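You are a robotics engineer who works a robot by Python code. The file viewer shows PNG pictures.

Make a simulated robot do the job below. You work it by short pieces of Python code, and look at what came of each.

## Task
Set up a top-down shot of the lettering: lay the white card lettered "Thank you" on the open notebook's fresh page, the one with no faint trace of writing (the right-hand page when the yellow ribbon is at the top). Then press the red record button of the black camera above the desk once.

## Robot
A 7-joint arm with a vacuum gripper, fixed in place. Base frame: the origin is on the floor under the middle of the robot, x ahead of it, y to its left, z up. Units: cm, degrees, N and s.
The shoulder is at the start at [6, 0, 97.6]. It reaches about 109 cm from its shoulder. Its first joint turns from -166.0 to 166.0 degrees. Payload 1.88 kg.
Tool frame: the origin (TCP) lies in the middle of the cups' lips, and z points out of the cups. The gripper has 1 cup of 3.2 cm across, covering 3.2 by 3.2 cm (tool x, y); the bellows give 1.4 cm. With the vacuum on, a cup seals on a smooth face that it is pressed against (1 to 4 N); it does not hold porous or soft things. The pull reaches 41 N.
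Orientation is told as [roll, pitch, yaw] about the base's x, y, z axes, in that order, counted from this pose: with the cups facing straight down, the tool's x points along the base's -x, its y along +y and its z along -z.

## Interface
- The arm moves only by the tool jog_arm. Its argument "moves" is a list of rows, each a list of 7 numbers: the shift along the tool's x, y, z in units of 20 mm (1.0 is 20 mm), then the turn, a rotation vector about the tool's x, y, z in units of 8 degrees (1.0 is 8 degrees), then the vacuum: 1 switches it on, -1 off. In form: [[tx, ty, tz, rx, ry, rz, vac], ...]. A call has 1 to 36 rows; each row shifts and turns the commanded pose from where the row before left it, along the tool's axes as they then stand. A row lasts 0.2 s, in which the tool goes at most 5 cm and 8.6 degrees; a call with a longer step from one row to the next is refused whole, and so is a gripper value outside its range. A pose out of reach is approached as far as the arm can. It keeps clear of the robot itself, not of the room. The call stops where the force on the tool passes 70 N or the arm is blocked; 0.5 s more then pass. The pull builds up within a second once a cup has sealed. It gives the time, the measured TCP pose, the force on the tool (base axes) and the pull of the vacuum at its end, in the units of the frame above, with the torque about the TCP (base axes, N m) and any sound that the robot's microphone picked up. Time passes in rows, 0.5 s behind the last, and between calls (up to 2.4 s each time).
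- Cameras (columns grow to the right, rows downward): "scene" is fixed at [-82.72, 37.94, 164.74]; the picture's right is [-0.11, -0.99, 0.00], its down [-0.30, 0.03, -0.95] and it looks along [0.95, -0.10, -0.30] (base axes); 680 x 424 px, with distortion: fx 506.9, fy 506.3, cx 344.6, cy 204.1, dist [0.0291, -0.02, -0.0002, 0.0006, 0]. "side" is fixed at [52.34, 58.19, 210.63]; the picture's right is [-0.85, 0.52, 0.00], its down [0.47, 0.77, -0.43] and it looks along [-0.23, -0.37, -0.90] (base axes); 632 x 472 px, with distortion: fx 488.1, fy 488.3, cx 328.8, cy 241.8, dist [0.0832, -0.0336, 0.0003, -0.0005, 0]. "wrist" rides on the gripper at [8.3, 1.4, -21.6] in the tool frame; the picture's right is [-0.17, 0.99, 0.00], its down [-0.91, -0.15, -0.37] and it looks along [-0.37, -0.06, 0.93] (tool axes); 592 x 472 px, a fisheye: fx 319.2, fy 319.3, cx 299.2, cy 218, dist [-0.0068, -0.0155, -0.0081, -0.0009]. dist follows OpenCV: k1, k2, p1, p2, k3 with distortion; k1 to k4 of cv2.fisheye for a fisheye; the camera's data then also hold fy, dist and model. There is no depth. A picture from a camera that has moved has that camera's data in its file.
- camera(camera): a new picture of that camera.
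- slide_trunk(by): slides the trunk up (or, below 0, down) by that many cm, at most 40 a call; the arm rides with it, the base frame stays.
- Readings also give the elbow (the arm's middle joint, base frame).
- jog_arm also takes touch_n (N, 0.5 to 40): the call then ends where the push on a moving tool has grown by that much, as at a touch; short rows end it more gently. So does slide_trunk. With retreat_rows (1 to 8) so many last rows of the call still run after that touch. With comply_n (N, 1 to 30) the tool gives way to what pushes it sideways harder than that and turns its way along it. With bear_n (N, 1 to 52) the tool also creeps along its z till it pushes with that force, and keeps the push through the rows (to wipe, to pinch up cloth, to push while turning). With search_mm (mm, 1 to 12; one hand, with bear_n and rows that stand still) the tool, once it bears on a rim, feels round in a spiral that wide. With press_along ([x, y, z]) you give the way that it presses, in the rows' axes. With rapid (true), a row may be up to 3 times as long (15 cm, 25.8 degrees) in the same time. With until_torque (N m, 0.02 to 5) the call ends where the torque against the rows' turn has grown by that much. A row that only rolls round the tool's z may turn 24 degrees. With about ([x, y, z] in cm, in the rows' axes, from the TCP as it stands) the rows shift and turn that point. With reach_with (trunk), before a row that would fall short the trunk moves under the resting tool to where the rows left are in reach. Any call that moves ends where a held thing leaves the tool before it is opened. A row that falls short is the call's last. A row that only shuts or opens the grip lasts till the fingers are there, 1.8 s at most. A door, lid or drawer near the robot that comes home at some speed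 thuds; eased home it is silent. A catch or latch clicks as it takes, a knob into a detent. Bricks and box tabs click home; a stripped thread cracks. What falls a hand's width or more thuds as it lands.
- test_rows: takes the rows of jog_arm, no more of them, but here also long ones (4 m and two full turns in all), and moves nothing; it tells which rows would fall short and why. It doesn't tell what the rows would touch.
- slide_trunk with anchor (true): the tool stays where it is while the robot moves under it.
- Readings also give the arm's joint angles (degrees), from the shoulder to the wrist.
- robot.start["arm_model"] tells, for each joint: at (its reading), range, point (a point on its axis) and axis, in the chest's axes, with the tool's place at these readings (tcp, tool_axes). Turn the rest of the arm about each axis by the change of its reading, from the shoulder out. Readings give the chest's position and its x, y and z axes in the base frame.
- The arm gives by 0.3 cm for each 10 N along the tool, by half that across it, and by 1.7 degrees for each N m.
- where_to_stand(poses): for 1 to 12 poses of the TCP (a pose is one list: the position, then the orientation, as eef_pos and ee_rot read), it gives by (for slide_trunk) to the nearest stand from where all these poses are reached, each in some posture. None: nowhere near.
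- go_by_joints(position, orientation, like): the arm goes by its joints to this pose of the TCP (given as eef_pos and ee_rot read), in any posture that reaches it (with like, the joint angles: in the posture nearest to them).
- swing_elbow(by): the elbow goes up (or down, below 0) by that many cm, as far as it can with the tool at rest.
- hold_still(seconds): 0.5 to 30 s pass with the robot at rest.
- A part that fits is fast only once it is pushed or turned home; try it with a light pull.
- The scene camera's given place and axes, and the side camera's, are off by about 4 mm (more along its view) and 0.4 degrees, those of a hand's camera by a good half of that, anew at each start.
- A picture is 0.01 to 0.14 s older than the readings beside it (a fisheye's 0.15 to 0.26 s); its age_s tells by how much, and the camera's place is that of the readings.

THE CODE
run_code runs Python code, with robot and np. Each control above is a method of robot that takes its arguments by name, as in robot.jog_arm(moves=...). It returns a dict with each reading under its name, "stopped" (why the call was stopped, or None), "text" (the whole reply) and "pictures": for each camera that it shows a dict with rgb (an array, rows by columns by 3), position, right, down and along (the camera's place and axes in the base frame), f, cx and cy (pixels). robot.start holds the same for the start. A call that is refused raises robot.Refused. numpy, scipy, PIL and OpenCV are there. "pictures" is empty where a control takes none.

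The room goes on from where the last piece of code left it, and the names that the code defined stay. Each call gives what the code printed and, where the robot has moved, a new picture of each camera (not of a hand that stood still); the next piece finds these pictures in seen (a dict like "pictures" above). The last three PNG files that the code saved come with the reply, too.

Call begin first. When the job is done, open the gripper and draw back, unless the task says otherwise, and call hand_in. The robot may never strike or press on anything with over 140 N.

Request:
begin()

```text
The code runs in /workdir/runs/start0.
time_s: 0.0
eef_pos: [37.64, 7.66, 127.92]
ee_rot: [0.0, 0.1, 0.1]
ft_force: [0.8, 0.6, 0.2]
wrist_torque: [-0.02, 0.03, 0.01]
pull: 0.1
joint angles: [-13.3, -1.3, -7.8, 71.9, -70.9, 160.4, -57.6]
elbow: [6.13, 0.18, 137.36]
trunk travel left (down, up): [-41.9, 17.1]
chest position: [-0.02, 0.12, 97.56]
chest axes: [[1.0, 0.0, 0.0], [0.0, 1.0, -0.0005], [0.0, 0.0005, 1.0]]
at 0 s; pictures: scene, wrist, side
```

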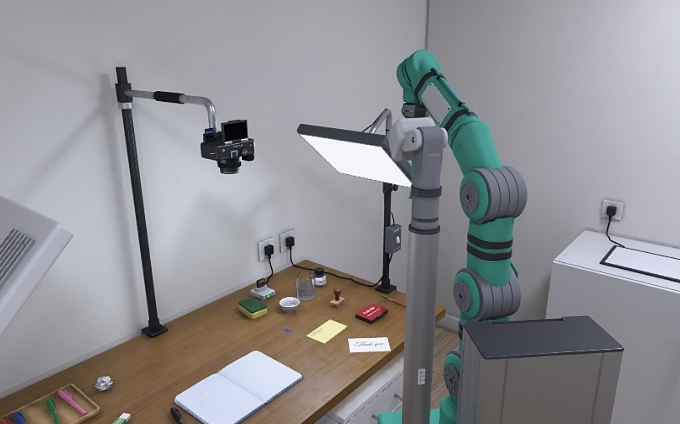

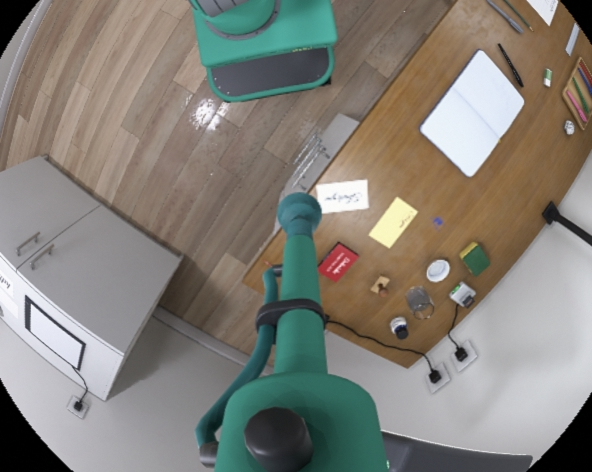

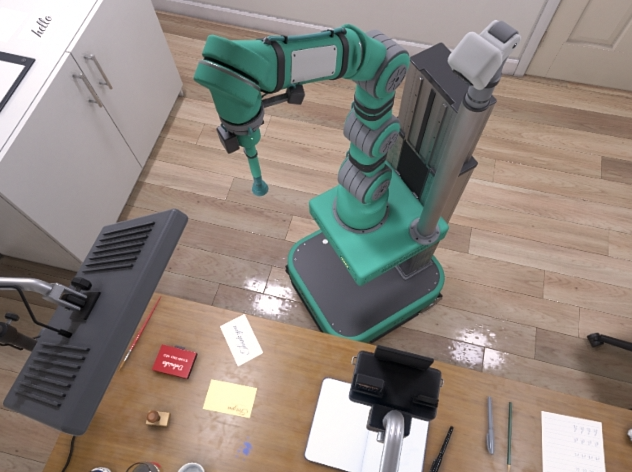

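```python
import cv2, json
from PIL import Image
st=robot.start
print(st.keys())
print(st['arm_model'])
for k,p in st['pictures'].items():
    print(k,{a:b for a,b in p.items() if a!='rgb'})
def up(rgb,box,s,name):
    x0,y0,x1,y1=box
    im=Image.fromarray(rgb[y0:y1,x0:x1]).resize(((x1-x0)*s,(y1-y0)*s),Image.BICUBIC); im.save(name)
P=st['pictures']
up(P['scene']['rgb'],(0,0,680,424),2,'a.png')
up(P['wrist']['rgb'],(0,0,592,472),2,'b.png')
up(P['side']['rgb'],(0,0,632,472),2,'c.png')
```

```text
dict_keys(['stopped', 'text', 'time_s', 'eef_pos', 'ee_rot', 'ft_force', 'wrist_torque', 'pull', 'joint angles', 'elbow', 'trunk travel left (down, up)', 'chest position', 'chest axes', 'pictures', 'arm_model'])
{'at': [-13.28, -1.27, -7.78, 71.91, -70.91, 160.37, -57.63], 'range': [[-164.0, 164.0], [-84.0, 118.0], [-26.0, 95.0], [2.0, 147.0], [-164.0, 164.0], [-164.0, 164.0], [-172.0, 172.0]], 'point': [[6.0, -0.04, -17.24], [6.0, -0.04, 0.06], [5.57, -0.15, 19.88], [6.33, 0.02, 40.08], [15.18, 2.1, 49.18], [37.7, 7.41, 61.05], [37.71, 7.42, 54.05]], 'axis': [[0.0, 0.0005, -1.0], [-0.2298, 0.9732, 0.0004], [-0.2298, 0.9732, 0.0004], [-0.2298, 0.9732, 0.0004], [0.866, 0.2043, 0.4563], [0.7315, 0.4639, -0.4998], [0.0002, 0.0006, -1.0]], 'slides': [False, False, False, False, False, False, False], 'tcp': [37.71, 7.43, 30.45], 'tool_axes': [[-1.0, 0.0, -0.0002], [0.0, 1.0, 0.0006], [0.0002, 0.0006, -1.0]]}
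scene {'position': array([-82.72,  37.94, 164.74]), 'right': array([-0.1059, -0.9944,  0.    ]), 'down': array([-0.2985,  0.0318, -0.9539]), 'along': array([ 0.9485, -0.101 , -0.3002]), 'f': 506.9, 'cx': 344.6, 'cy': 204.1, 'fy': 506.3, 'dist': array([ 0.0291, -0.02  , -0.0002,  0.0006,  0.    ]), 'model': 'radial', 'age_s': 0.136}
wrist {'position': array([ 29.51,   8.88, 149.45]), 'right': array([1.663e-01, 9.861e-01, 4.000e-04]), 'down': array([ 0.9137, -0.1543,  0.3759]), 'along': array([ 0.3706, -0.0621, -0.9267]), 'f': 319.2, 'cx': 299.2, 'cy': 218.0, 'fy': 319.3, 'dist': array([-0.0068, -0.0155, -0.0081, -0.0009]), 'model': 'fisheye', 'age_s': 0.172}
side {'position': array([ 52.34,  58.19, 210.63]), 'right': array([-0.8545,  0.5195,  0.    ]), 'down': array([ 0.4682,  0.7702, -0.4331]), 'along': array([-0.225 , -0.3701, -0.9014]), 'f': 488.1, 'cx': 328.8, 'cy': 241.8, 'fy': 488.3, 'dist': array([ 0.0832, -0.0336,  0.0003, -0.0005,  0.    ]), 'model': 'radial', 'age_s': 0.133}
at 0 s; pictures: a.png, b.png, c.png
```

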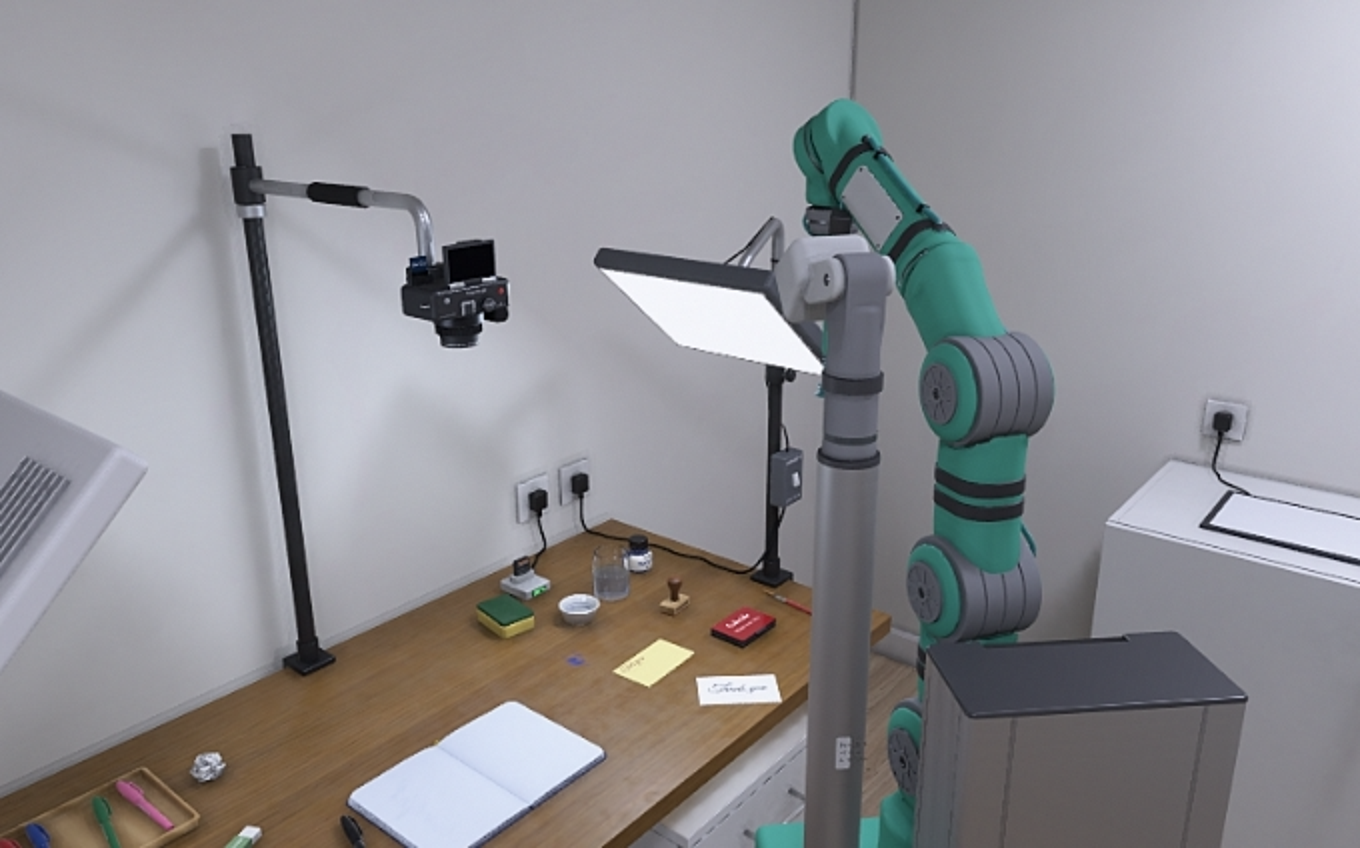

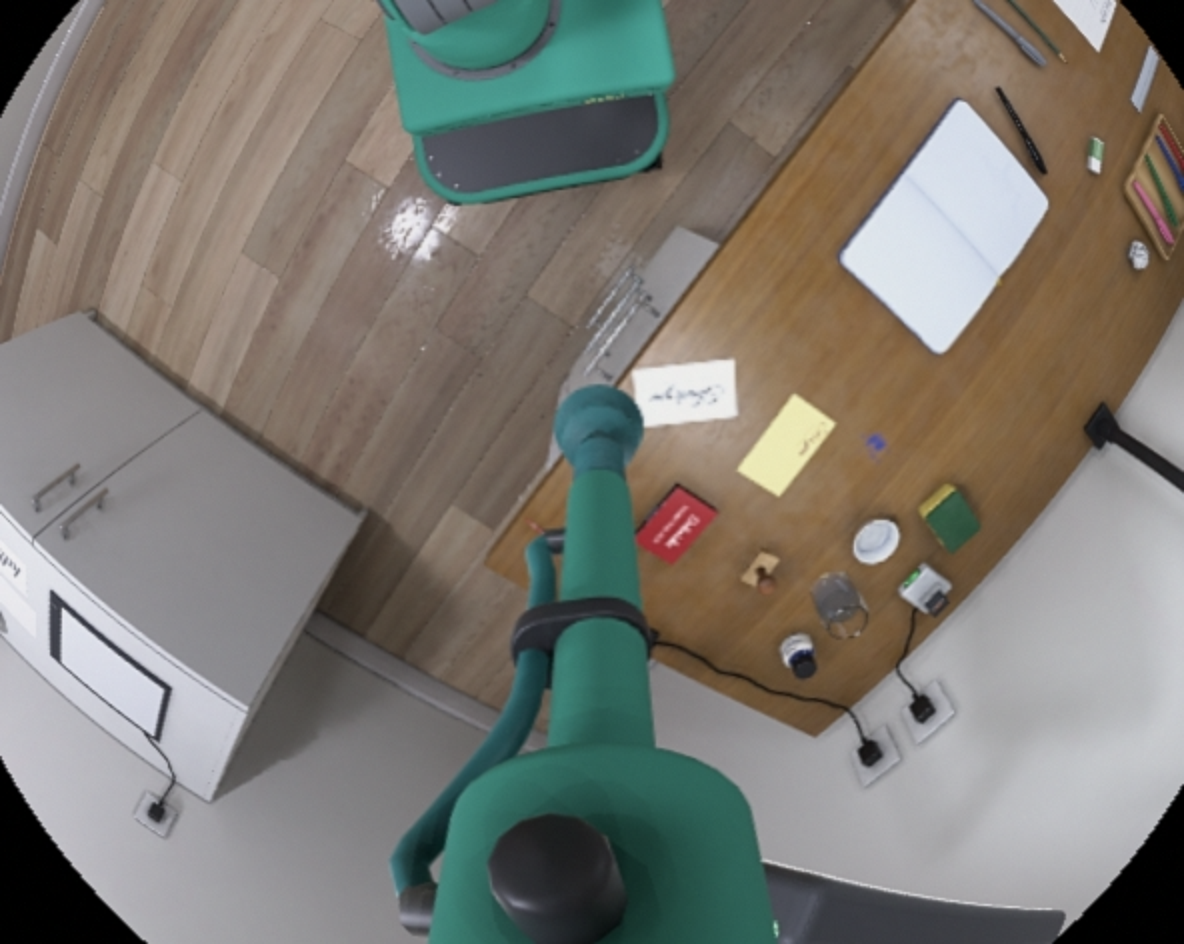

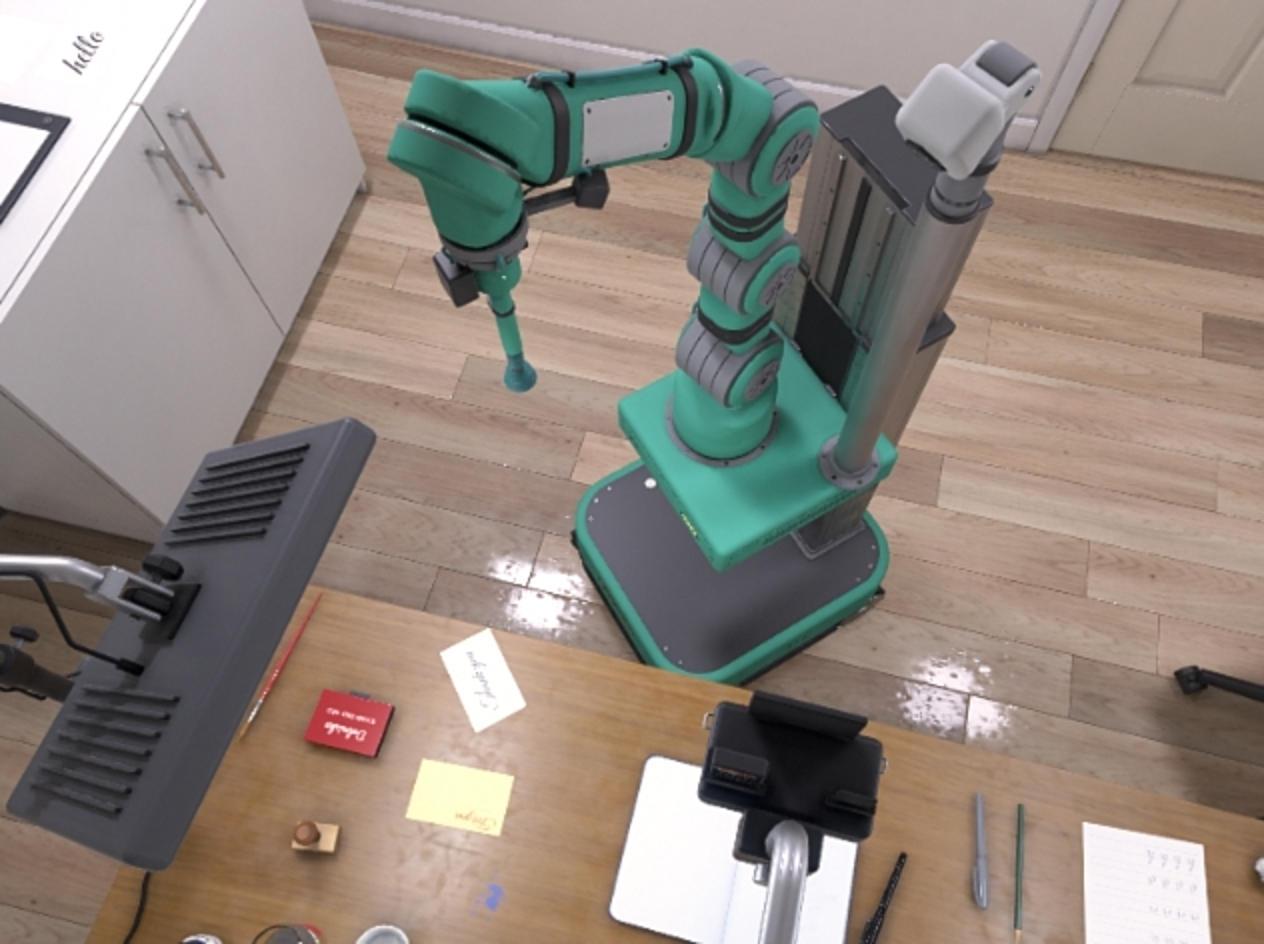

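```python
from scipy.spatial.transform import Rotation as Rot
def KD(p):
    return np.array([[p['f'],0,p['cx']],[0,p.get('fy',p['f']),p['cy']],[0,0,1.]]), np.array(p['dist'],float)
def Rc(p): return np.array([p['right'],p['down'],p['along']]).T
def ray(p,uv):
    K,D=KD(p); a=np.array([[uv]],float)
    n=(cv2.fisheye.undistortPoints(a,K,D) if p['model']=='fisheye' else cv2.undistortPoints(a,K,D))[0,0]
    d=Rc(p)@np.array([n[0],n[1],1.]); return np.array(p['position'],float), d/np.linalg.norm(d)
def proj(p,X):
    K,D=KD(p); X=np.atleast_2d(np.array(X,float)); c=(X-p['position'])@Rc(p)
    if p['model']=='fisheye': uv=cv2.fisheye.projectPoints(c[None],np.zeros(3),np.zeros(3),K,D)[0][0]
    else: uv=cv2.projectPoints(c,np.zeros(3),np.zeros(3),K,D)[0][:,0]
    return uv
def tri(*obs):
    A=np.zeros((3,3));b=np.zeros(3);rs=[ray(p,uv) for p,uv in obs]
    for o,d in rs:
        M=np.eye(3)-np.outer(d,d);A+=M;b+=M@o
    X=np.linalg.solve(A,b)
    return X.round(2),[round(float(np.linalg.norm(np.cross(X-o,d))),2) for o,d in rs]
def onz(p,uv,z):
    o,d=ray(p,uv); return o+d*(z-o[2])/d[2]
h=lambda x,y:((x+.5)/2-.5,(y+.5)/2-.5)
S,W,D_=P['scene'],P['wrist'],P['side']
print('card')
print(tri((S,h(696,677)),(W,h(735,360)),(D_,h(525,705))))
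print(tri((S,h(700,705)),(W,h(633,369)),(D_,h(489,629))))
print(tri((S,h(774,674)),(W,h(738,416)),(D_,h(478,732))))
print(tri((S,h(781,702)),(D_,h(441,654))))
print('nb')
print(tri((S,h(606,752)),(W,h(838,259)),(D_,h(650,755))))
print(tri((S,h(513,700)),(W,h(940,355)),(D_,h(610,917))))
print(tri((S,h(346,801)),(W,h(1049,203))))
print('cam screen',tri((S,h(494,240)),(D_,h(752,692))),tri((S,h(444,246)),(D_,h(868,718))))
print('light',tri((S,h(598,250)),(D_,h(165,868))),tri((S,h(770,272)),(D_,h(372,430))))
print('pole base',tri((S,h(309,660)),(W,h(1101,426))))
up(S['rgb'],(190,105,270,185),10,'a.png')
up(W['rgb'],(410,40,540,185),7,'b.png')
up(D_['rgb'],(290,330,460,472),6,'c.png')
```

```text
card
(array([51.62, 22.29, 78.65]), [0.67, 1.08, 0.59])
(array([51.18, 13.95, 75.8 ]), [8.23, 4.52, 3.84])
(array([58.11, 17.57, 75.75]), [8.09, 3.99, 4.35])
(array([58.79,  7.6 , 69.3 ]), [0.31, 0.31])
nb
(array([40.86, 36.6 , 74.9 ]), [0.14, 0.39, 0.35])
(array([55.11, 50.7 , 75.  ]), [0.09, 0.2, 0.24])
(array([35.38, 71.52, 74.11]), [0.11, 0.11])
cam screen (array([ 39.21,  48.21, 147.79]), [0.04, 0.04]) (array([ 33.87,  53.35, 147.94]), [0.07, 0.07])
light (array([ 76.95,  35.9 , 140.6 ]), [0.55, 0.55]) (array([ 52.14,  12.97, 140.94]), [0.39, 0.39])
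pole base (array([71.23, 84.91, 74.58]), [0.07, 0.07])
at 0 s; pictures: a.png, b.png, c.png
```

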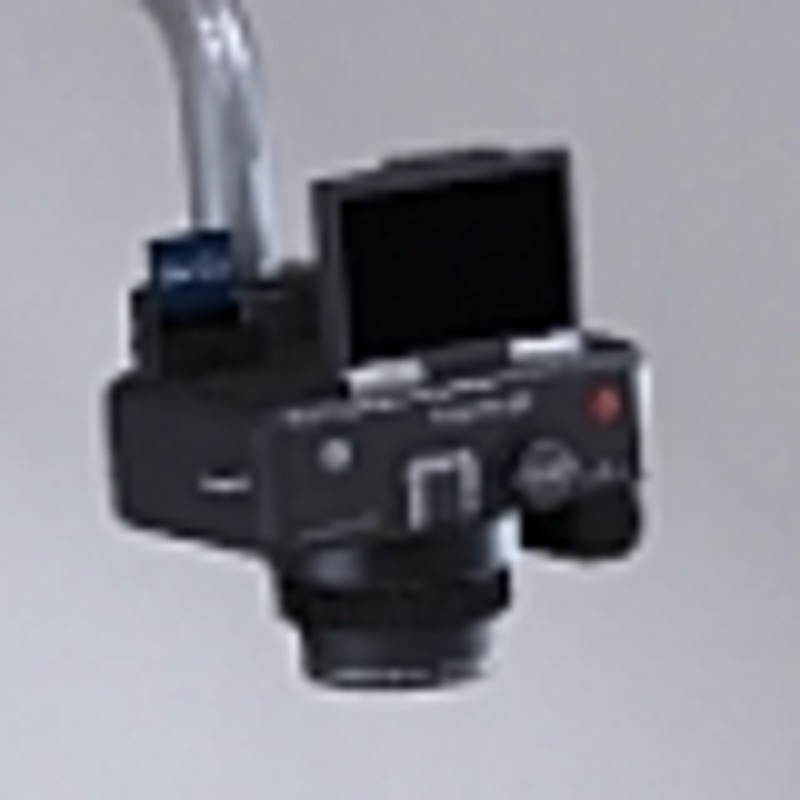

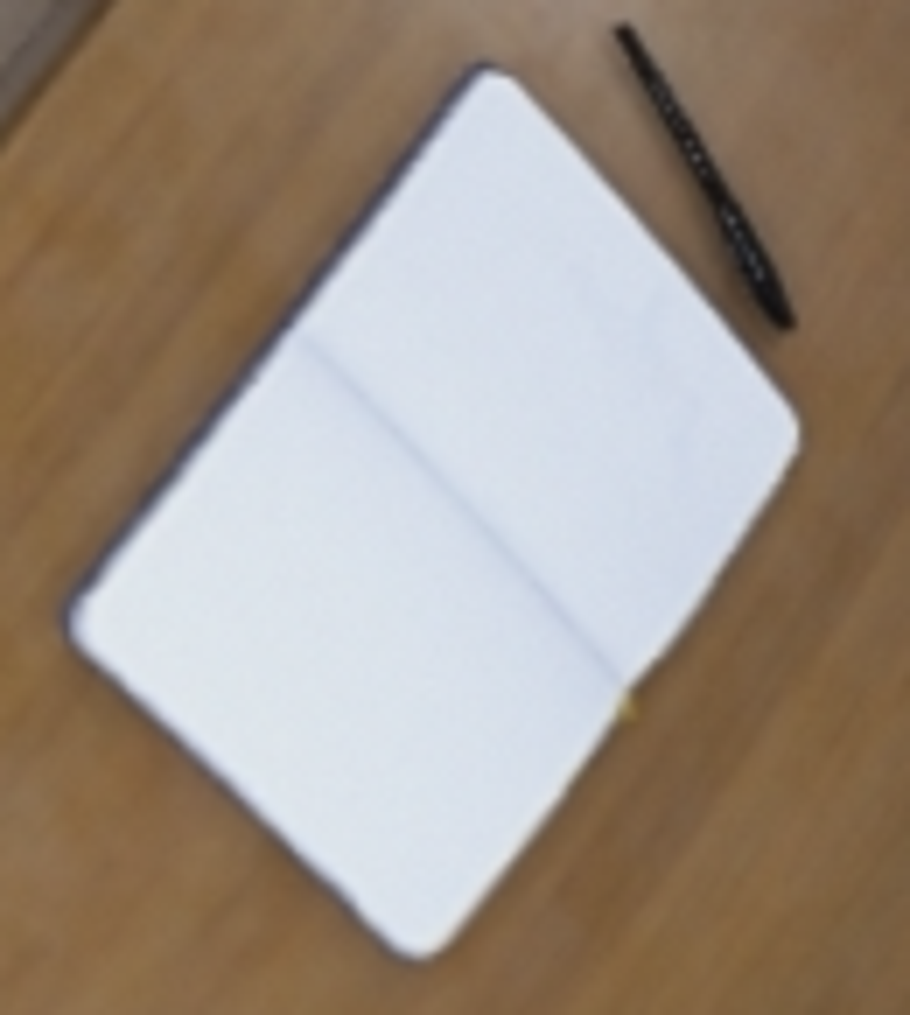

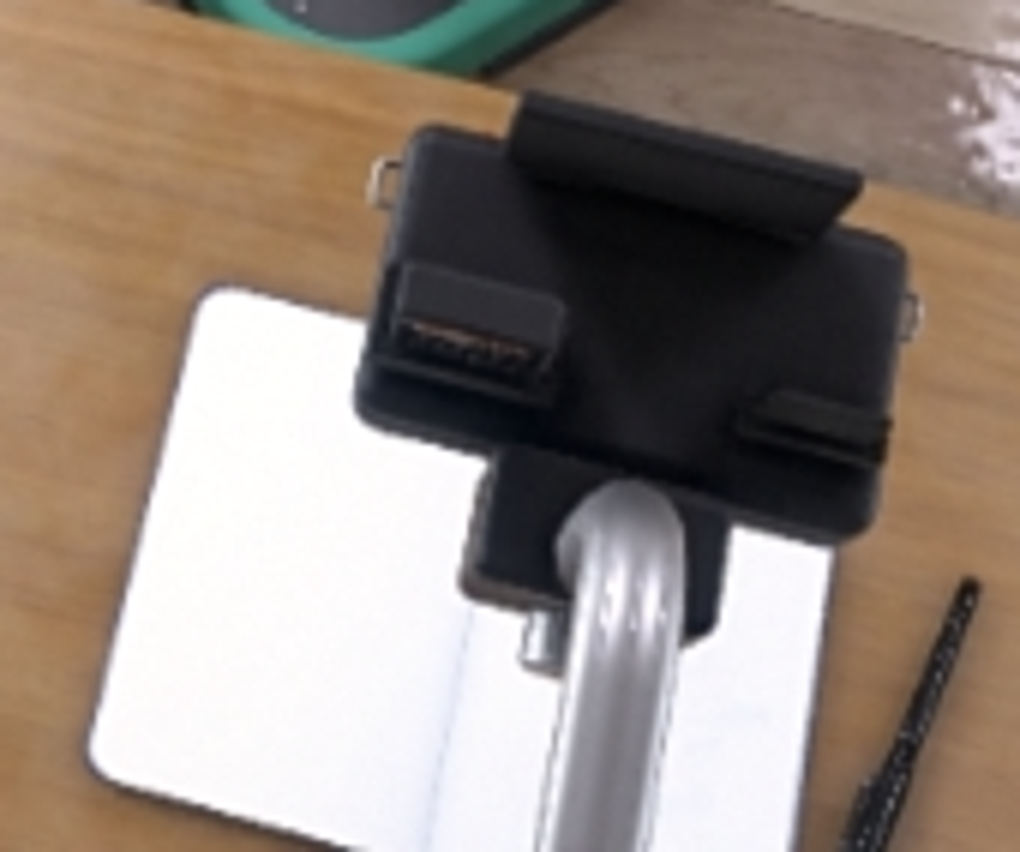

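```python
for nm,p,pts in [('S',S,[(696,677),(700,705),(781,702),(774,674)]),('W',W,[(735,360),(633,369),(738,416)]),('D',D_,[(525,705),(489,629),(441,654),(478,732)])]:
    print(nm,[onz(p,h(*q),74).round(1) for q in pts])
print('desk edge',[onz(D_,h(*q),74).round(1) for q in [(310,586),(700,682),(1260,815)]])
print('light low',tri((S,h(678,345)),(D_,h(10,805))))
for z in (120,125,130): print(z,onz(D_,h(210,455),z),onz(D_,h(10,805),z))
print('btn ray', [onz(S,(250.0,145.0),z).round(1) for z in (139,140,141)])
up(S['rgb'],(280,100,480,300),5,'a.png')
up(W['rgb'],(300,160,430,260),8,'b.png')
up(D_['rgb'],(190,300,290,430),7,'c.png')
```

```text
S [array([60. , 21.7, 74. ]), array([52.2, 22. , 74. ]), array([51.7,  9.4, 74. ]), array([59.5,  9. , 74. ])]
W [array([52.4, 22.2, 74. ]), array([51.6,  9.4, 74. ]), array([59.9, 21.9, 74. ])]
D [array([51.8, 21.6, 74. ]), array([51.1,  9.2, 74. ]), array([58.6,  9. , 74. ]), array([59. , 21.5, 74. ])]
desk edge [array([ 70.3, -10.2,  74. ]), array([29.3, 31.6, 74. ]), array([-23.9,  83.5,  74. ])]
light low (array([ 92.43,  20.28, 121.8 ]), [1.21, 1.21])
120 [ 67.35083225  -5.79176134 120.        ] [ 93.49259034  18.1626889  120.        ]
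125 [ 66.52269409  -2.26192788 125.        ] [ 91.22222786  20.37097044 125.        ]
130 [ 65.69455594   1.26790559 130.        ] [ 88.95186538  22.57925197 130.        ]
btn ray [array([ 53.9,  48.9, 139. ]), array([ 48.6,  48.5, 140. ]), array([ 43.3,  48.1, 141. ])]
at 0 s; pictures: a.png, b.png, c.png
```

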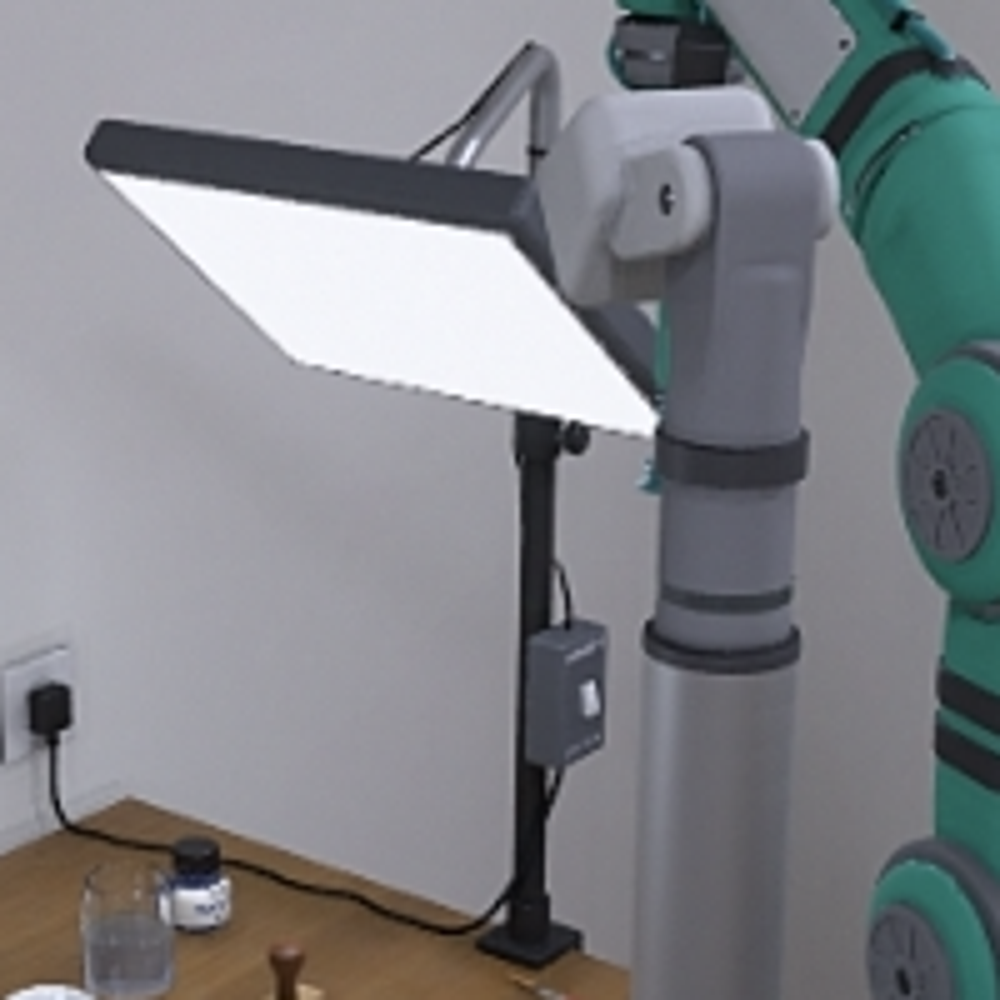

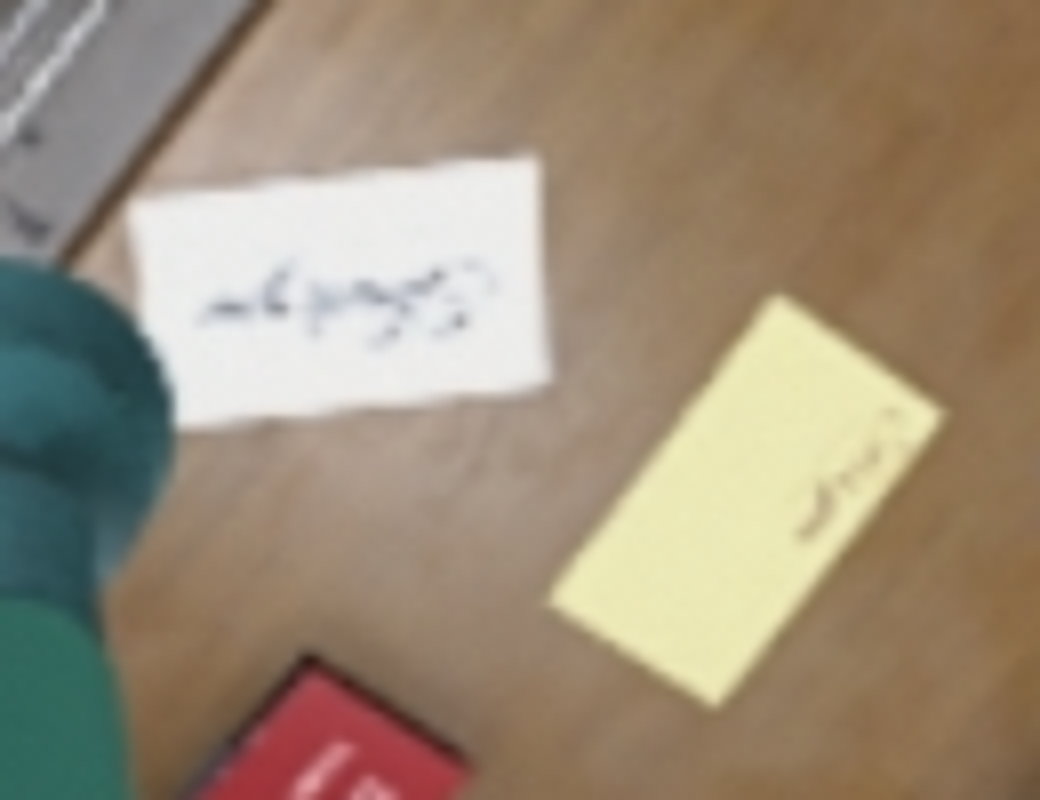

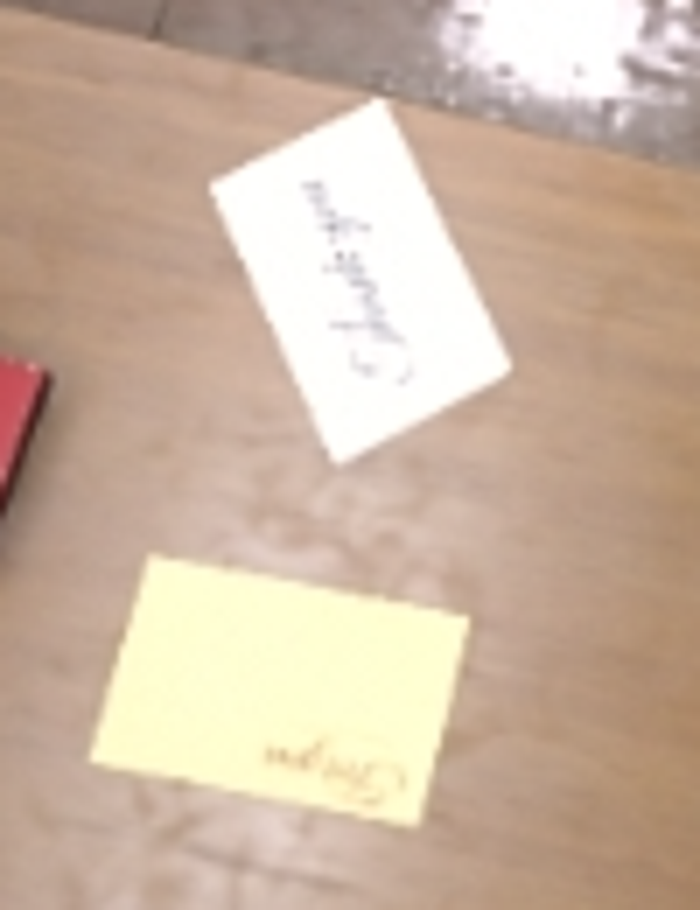

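```python
R0=np.diag([-1.,1,-1])
def Rof(rpy): return Rot.from_euler('xyz',rpy,degrees=True).as_matrix()@R0
def rpyof(R): return Rot.from_matrix(R@R0.T).as_euler('xyz',degrees=True)
last=st; VAC=-1
def show(r):
    print({k:r[k] for k in ['stopped','time_s','eef_pos','ee_rot','ft_force','pull','joint angles','elbow'] if k in r})
    for l in r['text'].split('\n'):
        if any(w in l.lower() for w in ['sound','click','thud','short','stop','touch']): print('  >>',l)
def rows_to(pos,R=None,step=2.5,rstep=5,start=None,vac=None):
    p0,Ra=start if start is not None else (np.array(last['eef_pos'],float),Rof(last['ee_rot']))
    if R is None: R=Ra
    pos=np.array(pos,float); rv=Rot.from_matrix(Ra.T@R).as_rotvec(degrees=True)
    n=max(1,int(np.ceil(max(np.linalg.norm(pos-p0)/step,np.linalg.norm(rv)/rstep))))
    rows=[];Rk=Ra.copy()
    for i in range(n):
        t=Rk.T@(pos-p0)/n
        rows.append([*(t/2),*(rv/n/8),VAC if vac is None else vac]); Rk=Rk@Rot.from_rotvec(rv/n,degrees=True).as_matrix()
    return [[float(v) for v in r] for r in rows]
def go(pos,R=None,step=2.5,rstep=5,**kw):
    global last
    rows=rows_to(pos,R,step,rstep)
    assert len(rows)<=36,len(rows)
    last=robot.jog_arm(moves=rows,**kw); show(last); return last
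AM=st['arm_model']
def fk(q,chest):
    pts=[np.array(p,float) for p in AM['point']]+[np.array(AM['tcp'],float)]
    ax=[np.array(a,float)/np.linalg.norm(a) for a in AM['axis']]; T=np.array(AM['tool_axes'],float).T
    for i in range(7):
        Rr=Rot.from_rotvec(ax[i]*(q[i]-AM['at'][i]),degrees=True).as_matrix()
        for j in range(i+1,8): pts[j]=pts[i]+Rr@(pts[j]-pts[i])
        for j in range(i+1,7): ax[j]=Rr@ax[j]
        T=Rr@T
    return np.array(pts)+np.array(chest),T
r1=rows_to([40,10,97],Rof([0,0,0])); r2=rows_to([52,15.5,88],Rof([0,0,0]),start=(np.array([40,10,97.]),Rof([0,0,0])))
print(robot.test_rows(moves=r1+r2)['text'])
go([40,10,97],Rof([0,0,0]))
print(fk(last['joint angles'],last['chest position'])[0].round(1))
```

```text
every row is in reach
{'stopped': None, 'time_s': 3.2, 'eef_pos': [40.15, 9.86, 97.07], 'ee_rot': [0.0, 0.1, 0.1], 'ft_force': [0.2, 0.2, -0.1], 'pull': 0.1, 'joint angles': [-16.1, -18.3, 19.1, 107.8, -24.5, 84.7, -8.4], 'elbow': [3.93, -0.68, 136.27]}
[[ 6.000e+00  1.000e-01  8.030e+01]
 [ 6.000e+00  1.000e-01  9.760e+01]
 [-0.000e+00 -1.700e+00  1.164e+02]
 [ 4.100e+00 -5.000e-01  1.362e+02]
 [ 1.640e+01  3.100e+00  1.361e+02]
 [ 4.010e+01  9.900e+00  1.278e+02]
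 [ 4.010e+01  9.900e+00  1.208e+02]
 [ 4.010e+01  9.900e+00  9.720e+01]]
at 3 s; pictures: scene, wrist, side
```

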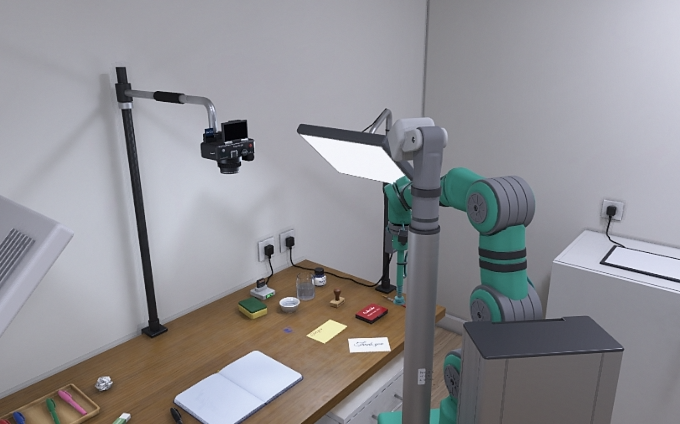

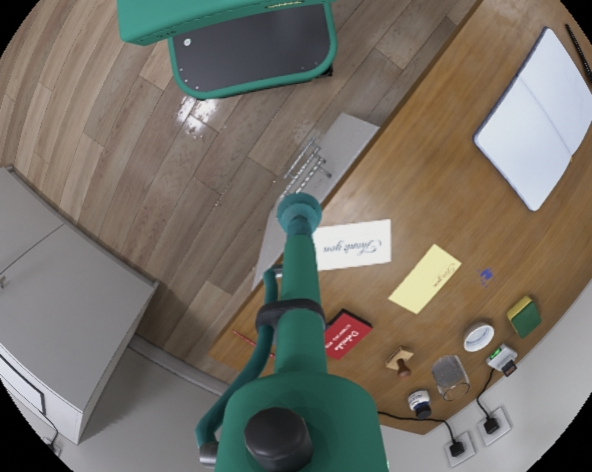

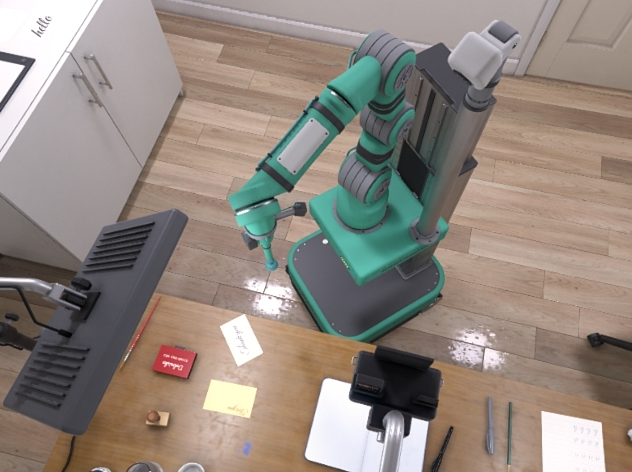

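```python
W1=seen['wrist']
go([44,20,86],Rof([0,0,0]))
go([50,28,84],Rof([0,0,0]))
W2=robot.camera(camera='wrist')['pictures']['wrist']
up(W2['rgb'],(0,0,592,472),2,'a.png')
```

```text
{'stopped': None, 'time_s': 5.8, 'eef_pos': [44.01, 19.83, 85.96], 'ee_rot': [0.0, 0.1, 0.1], 'ft_force': [-0.7, 0.3, 0.1], 'pull': 0.2, 'joint angles': [-27.6, -6.2, 27.4, 102.0, -18.2, 66.6, 9.4], 'elbow': [13.81, 4.04, 134.39]}
{'stopped': None, 'time_s': 7.3, 'eef_pos': [50.15, 28.22, 84.11], 'ee_rot': [0.1, -0.2, -0.4], 'ft_force': [0.5, 0.7, 0.0], 'pull': 0.1, 'joint angles': [-32.5, 8.9, 25.5, 87.0, -19.0, 68.7, 14.2], 'elbow': [20.46, 9.61, 131.09]}
at 7 s; pictures: scene, wrist, side, a.png
```

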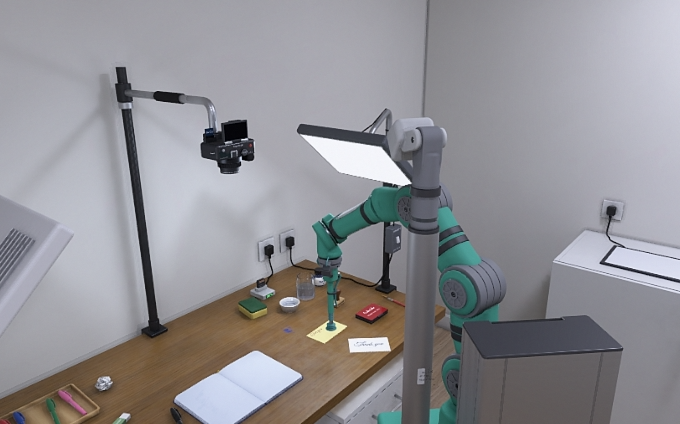

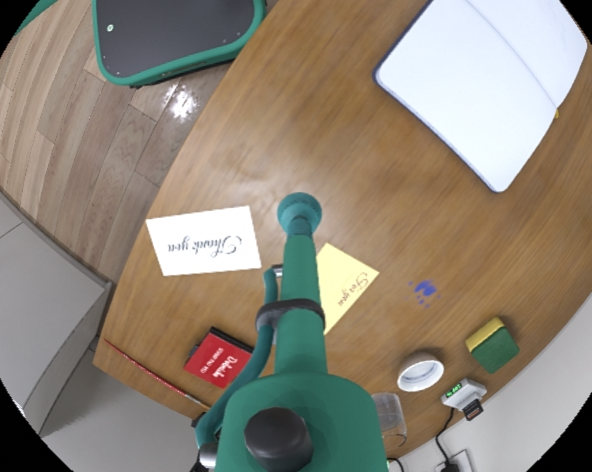

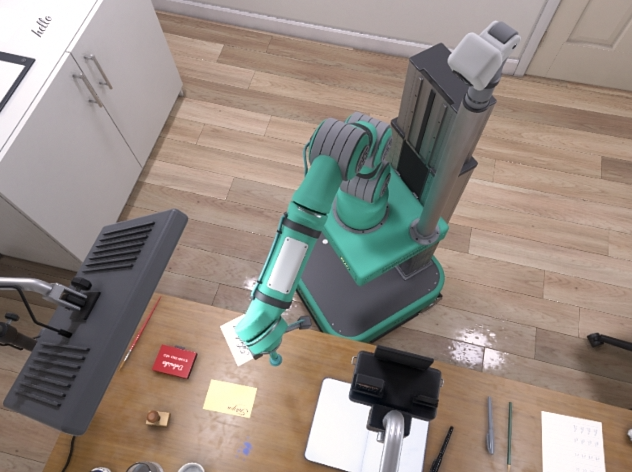

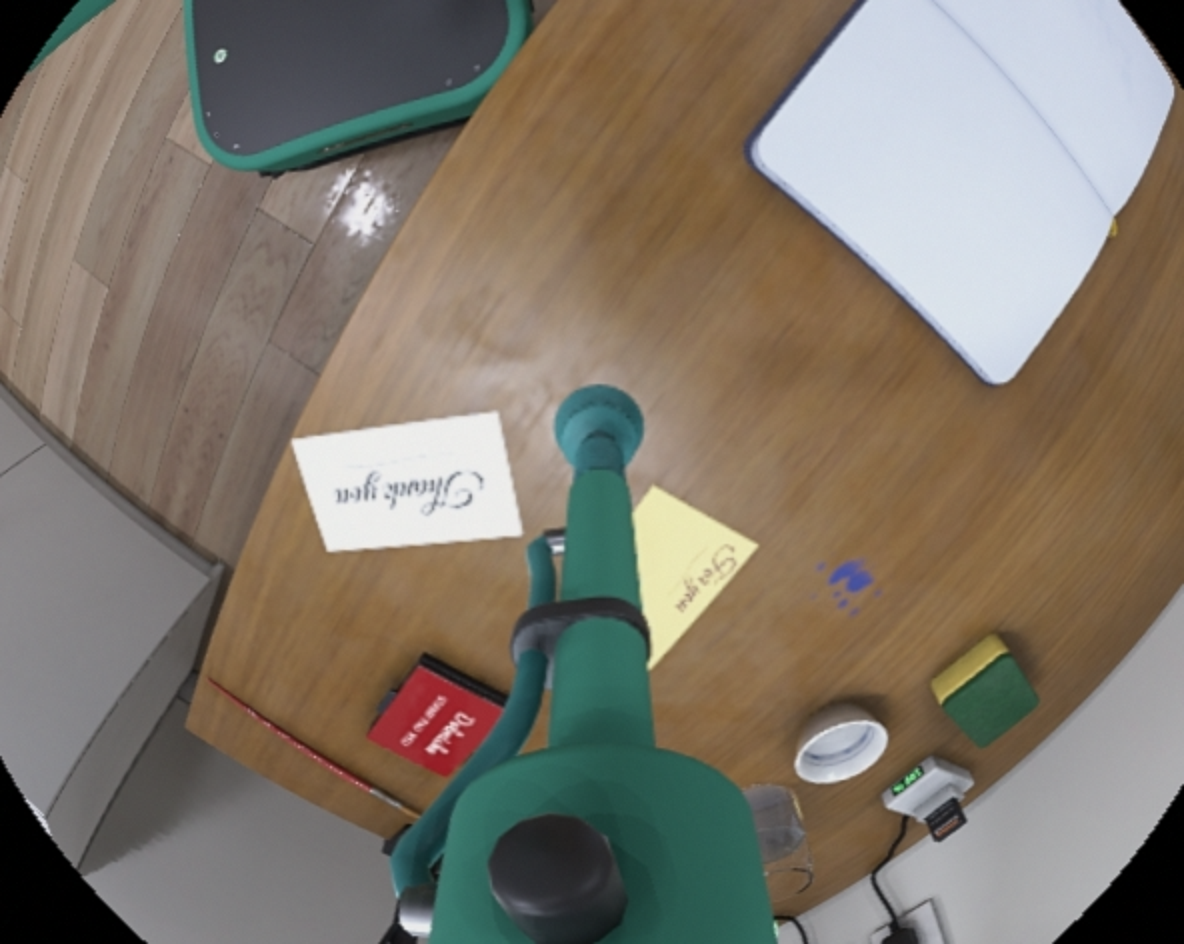

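```python
o,d=ray(S,h(459,347)); print('lens bottom',o+d*(38-o[0])/d[0])
go([50,45,83],Rof([0,0,47]))
W3=robot.camera(camera='wrist')['pictures']['wrist']
def ortho(p,c,z,yaw,w,hh,s=25):
    a=np.radians(yaw); upv=np.array([np.cos(a),np.sin(a)]); rt=np.array([np.sin(a),-np.cos(a)])
    U,V=np.meshgrid((np.arange(int(w*s))+.5)/s-w/2,hh/2-(np.arange(int(hh*s))+.5)/s)
    XY=np.array(c)+U[...,None]*rt+V[...,None]*upv
    X=np.concatenate([XY,np.full(U.shape+(1,),z)],-1).reshape(-1,3)
    uv=proj(p,X).reshape(U.shape+(2,)).astype(np.float32)
    return cv2.remap(p['rgb'],uv[...,0],uv[...,1],cv2.INTER_CUBIC)
im=ortho(W3,(38,54),75,45,40,30); Image.fromarray(im).save('a.png')
g=im.astype(float).mean(2); g=cv2.GaussianBlur(g,(0,0),1.5); g=g-cv2.GaussianBlur(g,(0,0),20)
Image.fromarray(np.clip(128+g*15,0,255).astype(np.uint8)).save('b.png')
Image.fromarray(ortho(W2,(55.6,15.5),74,0,20,14,40)).save('c.png')
```

```text
lens bottom [ 38.          52.93836158 135.23263343]
{'stopped': None, 'time_s': 9.7, 'eef_pos': [49.92, 44.97, 82.96], 'ee_rot': [-0.2, 0.5, 47.1], 'ft_force': [0.0, -0.5, -0.3], 'pull': 0.1, 'joint angles': [-45.7, 28.4, 17.8, 68.3, -22.2, 77.7, -23.3], 'elbow': [24.59, 18.75, 125.93]}
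at 10 s; pictures: scene, wrist, side, a.png, b.png, c.png
```

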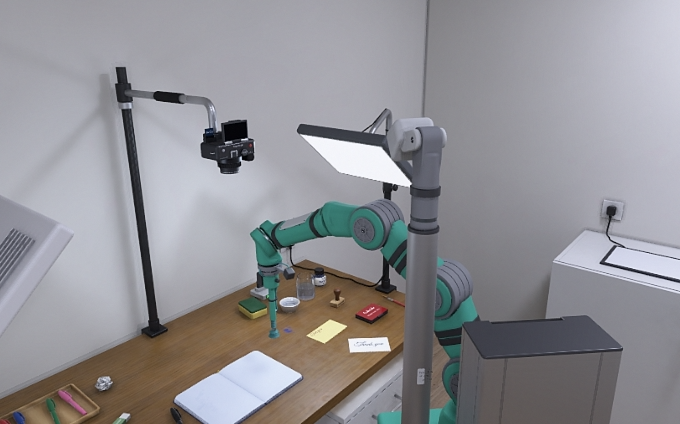

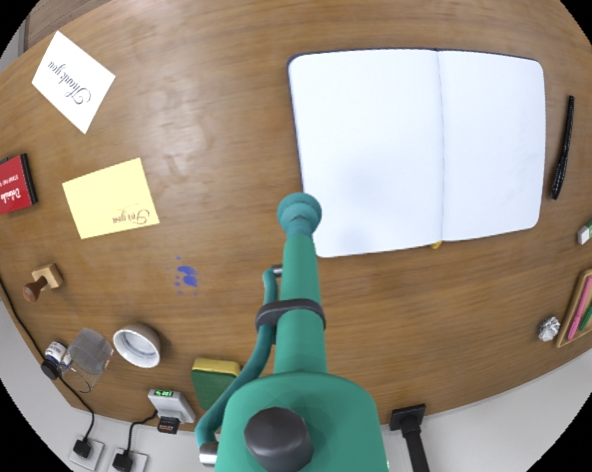

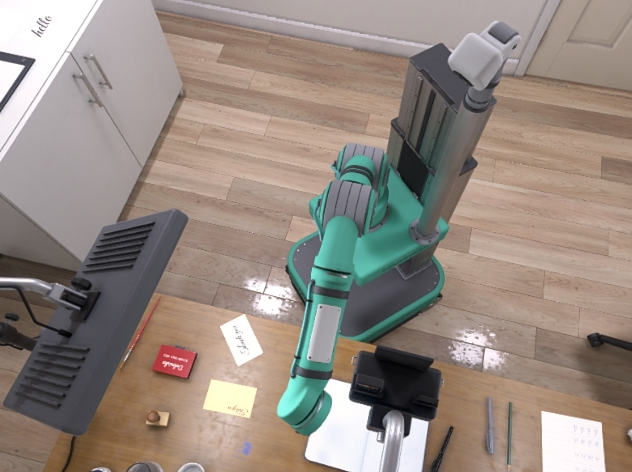

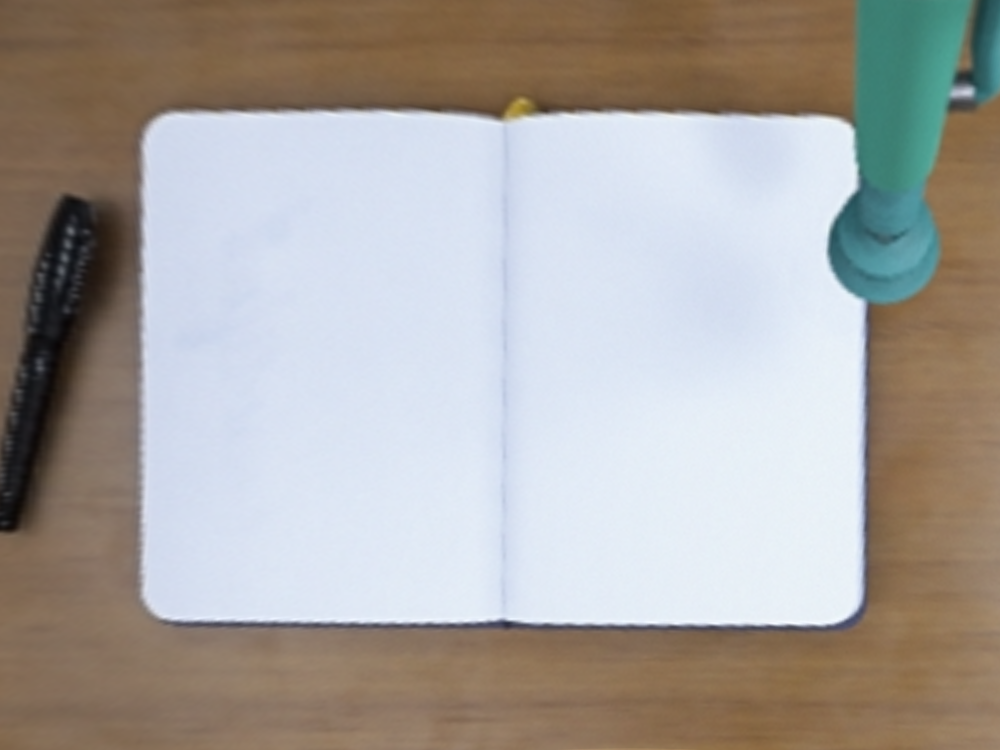

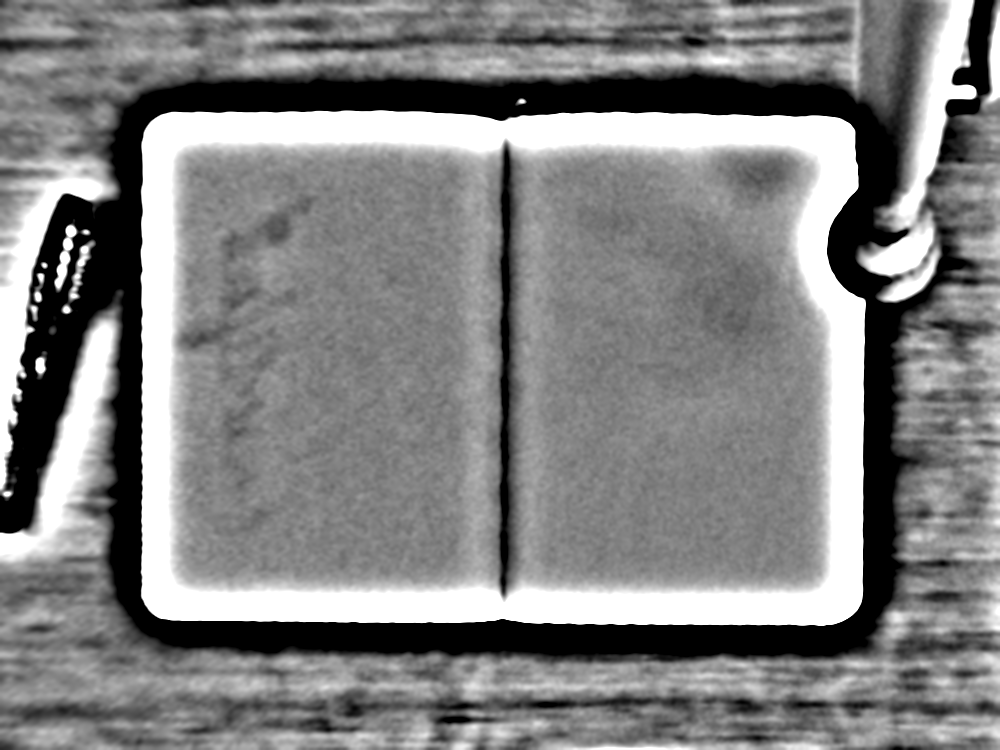

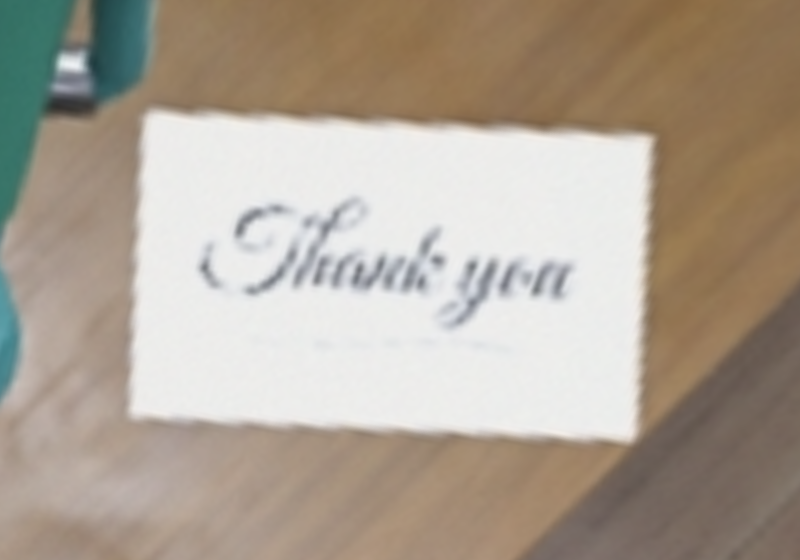

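```python
go([55.7,15.7,81],Rof([0,0,-2.9]))
go([55.7,15.7,77],Rof([0,0,-2.9]),step=1.5)
W4=robot.camera(camera='wrist')['pictures']['wrist']
Image.fromarray(ortho(W4,(55.7,15.7),74,0,20,14,40)).save('a.png')
Image.fromarray(ortho(W3,(55.7,15.7),74,0,20,14,40)).save('b.png')
```

```text
{'stopped': None, 'time_s': 12.6, 'eef_pos': [55.65, 15.6, 80.88], 'ee_rot': [0.6, -0.1, -2.7], 'ft_force': [0.3, -0.1, -0.1], 'pull': 0.1, 'joint angles': [-17.0, 9.6, 27.5, 88.4, -16.5, 63.5, 2.1], 'elbow': [23.68, 5.21, 130.72]}
{'stopped': None, 'time_s': 13.5, 'eef_pos': [55.89, 15.77, 76.85], 'ee_rot': [-0.1, 0.0, -3.0], 'ft_force': [0.8, 0.0, 0.5], 'pull': 0.1, 'joint angles': [-17.5, 12.0, 29.9, 88.1, -15.6, 58.4, 4.8], 'elbow': [25.57, 6.13, 128.95]}
at 14 s; pictures: scene, wrist, side, a.png, b.png
```

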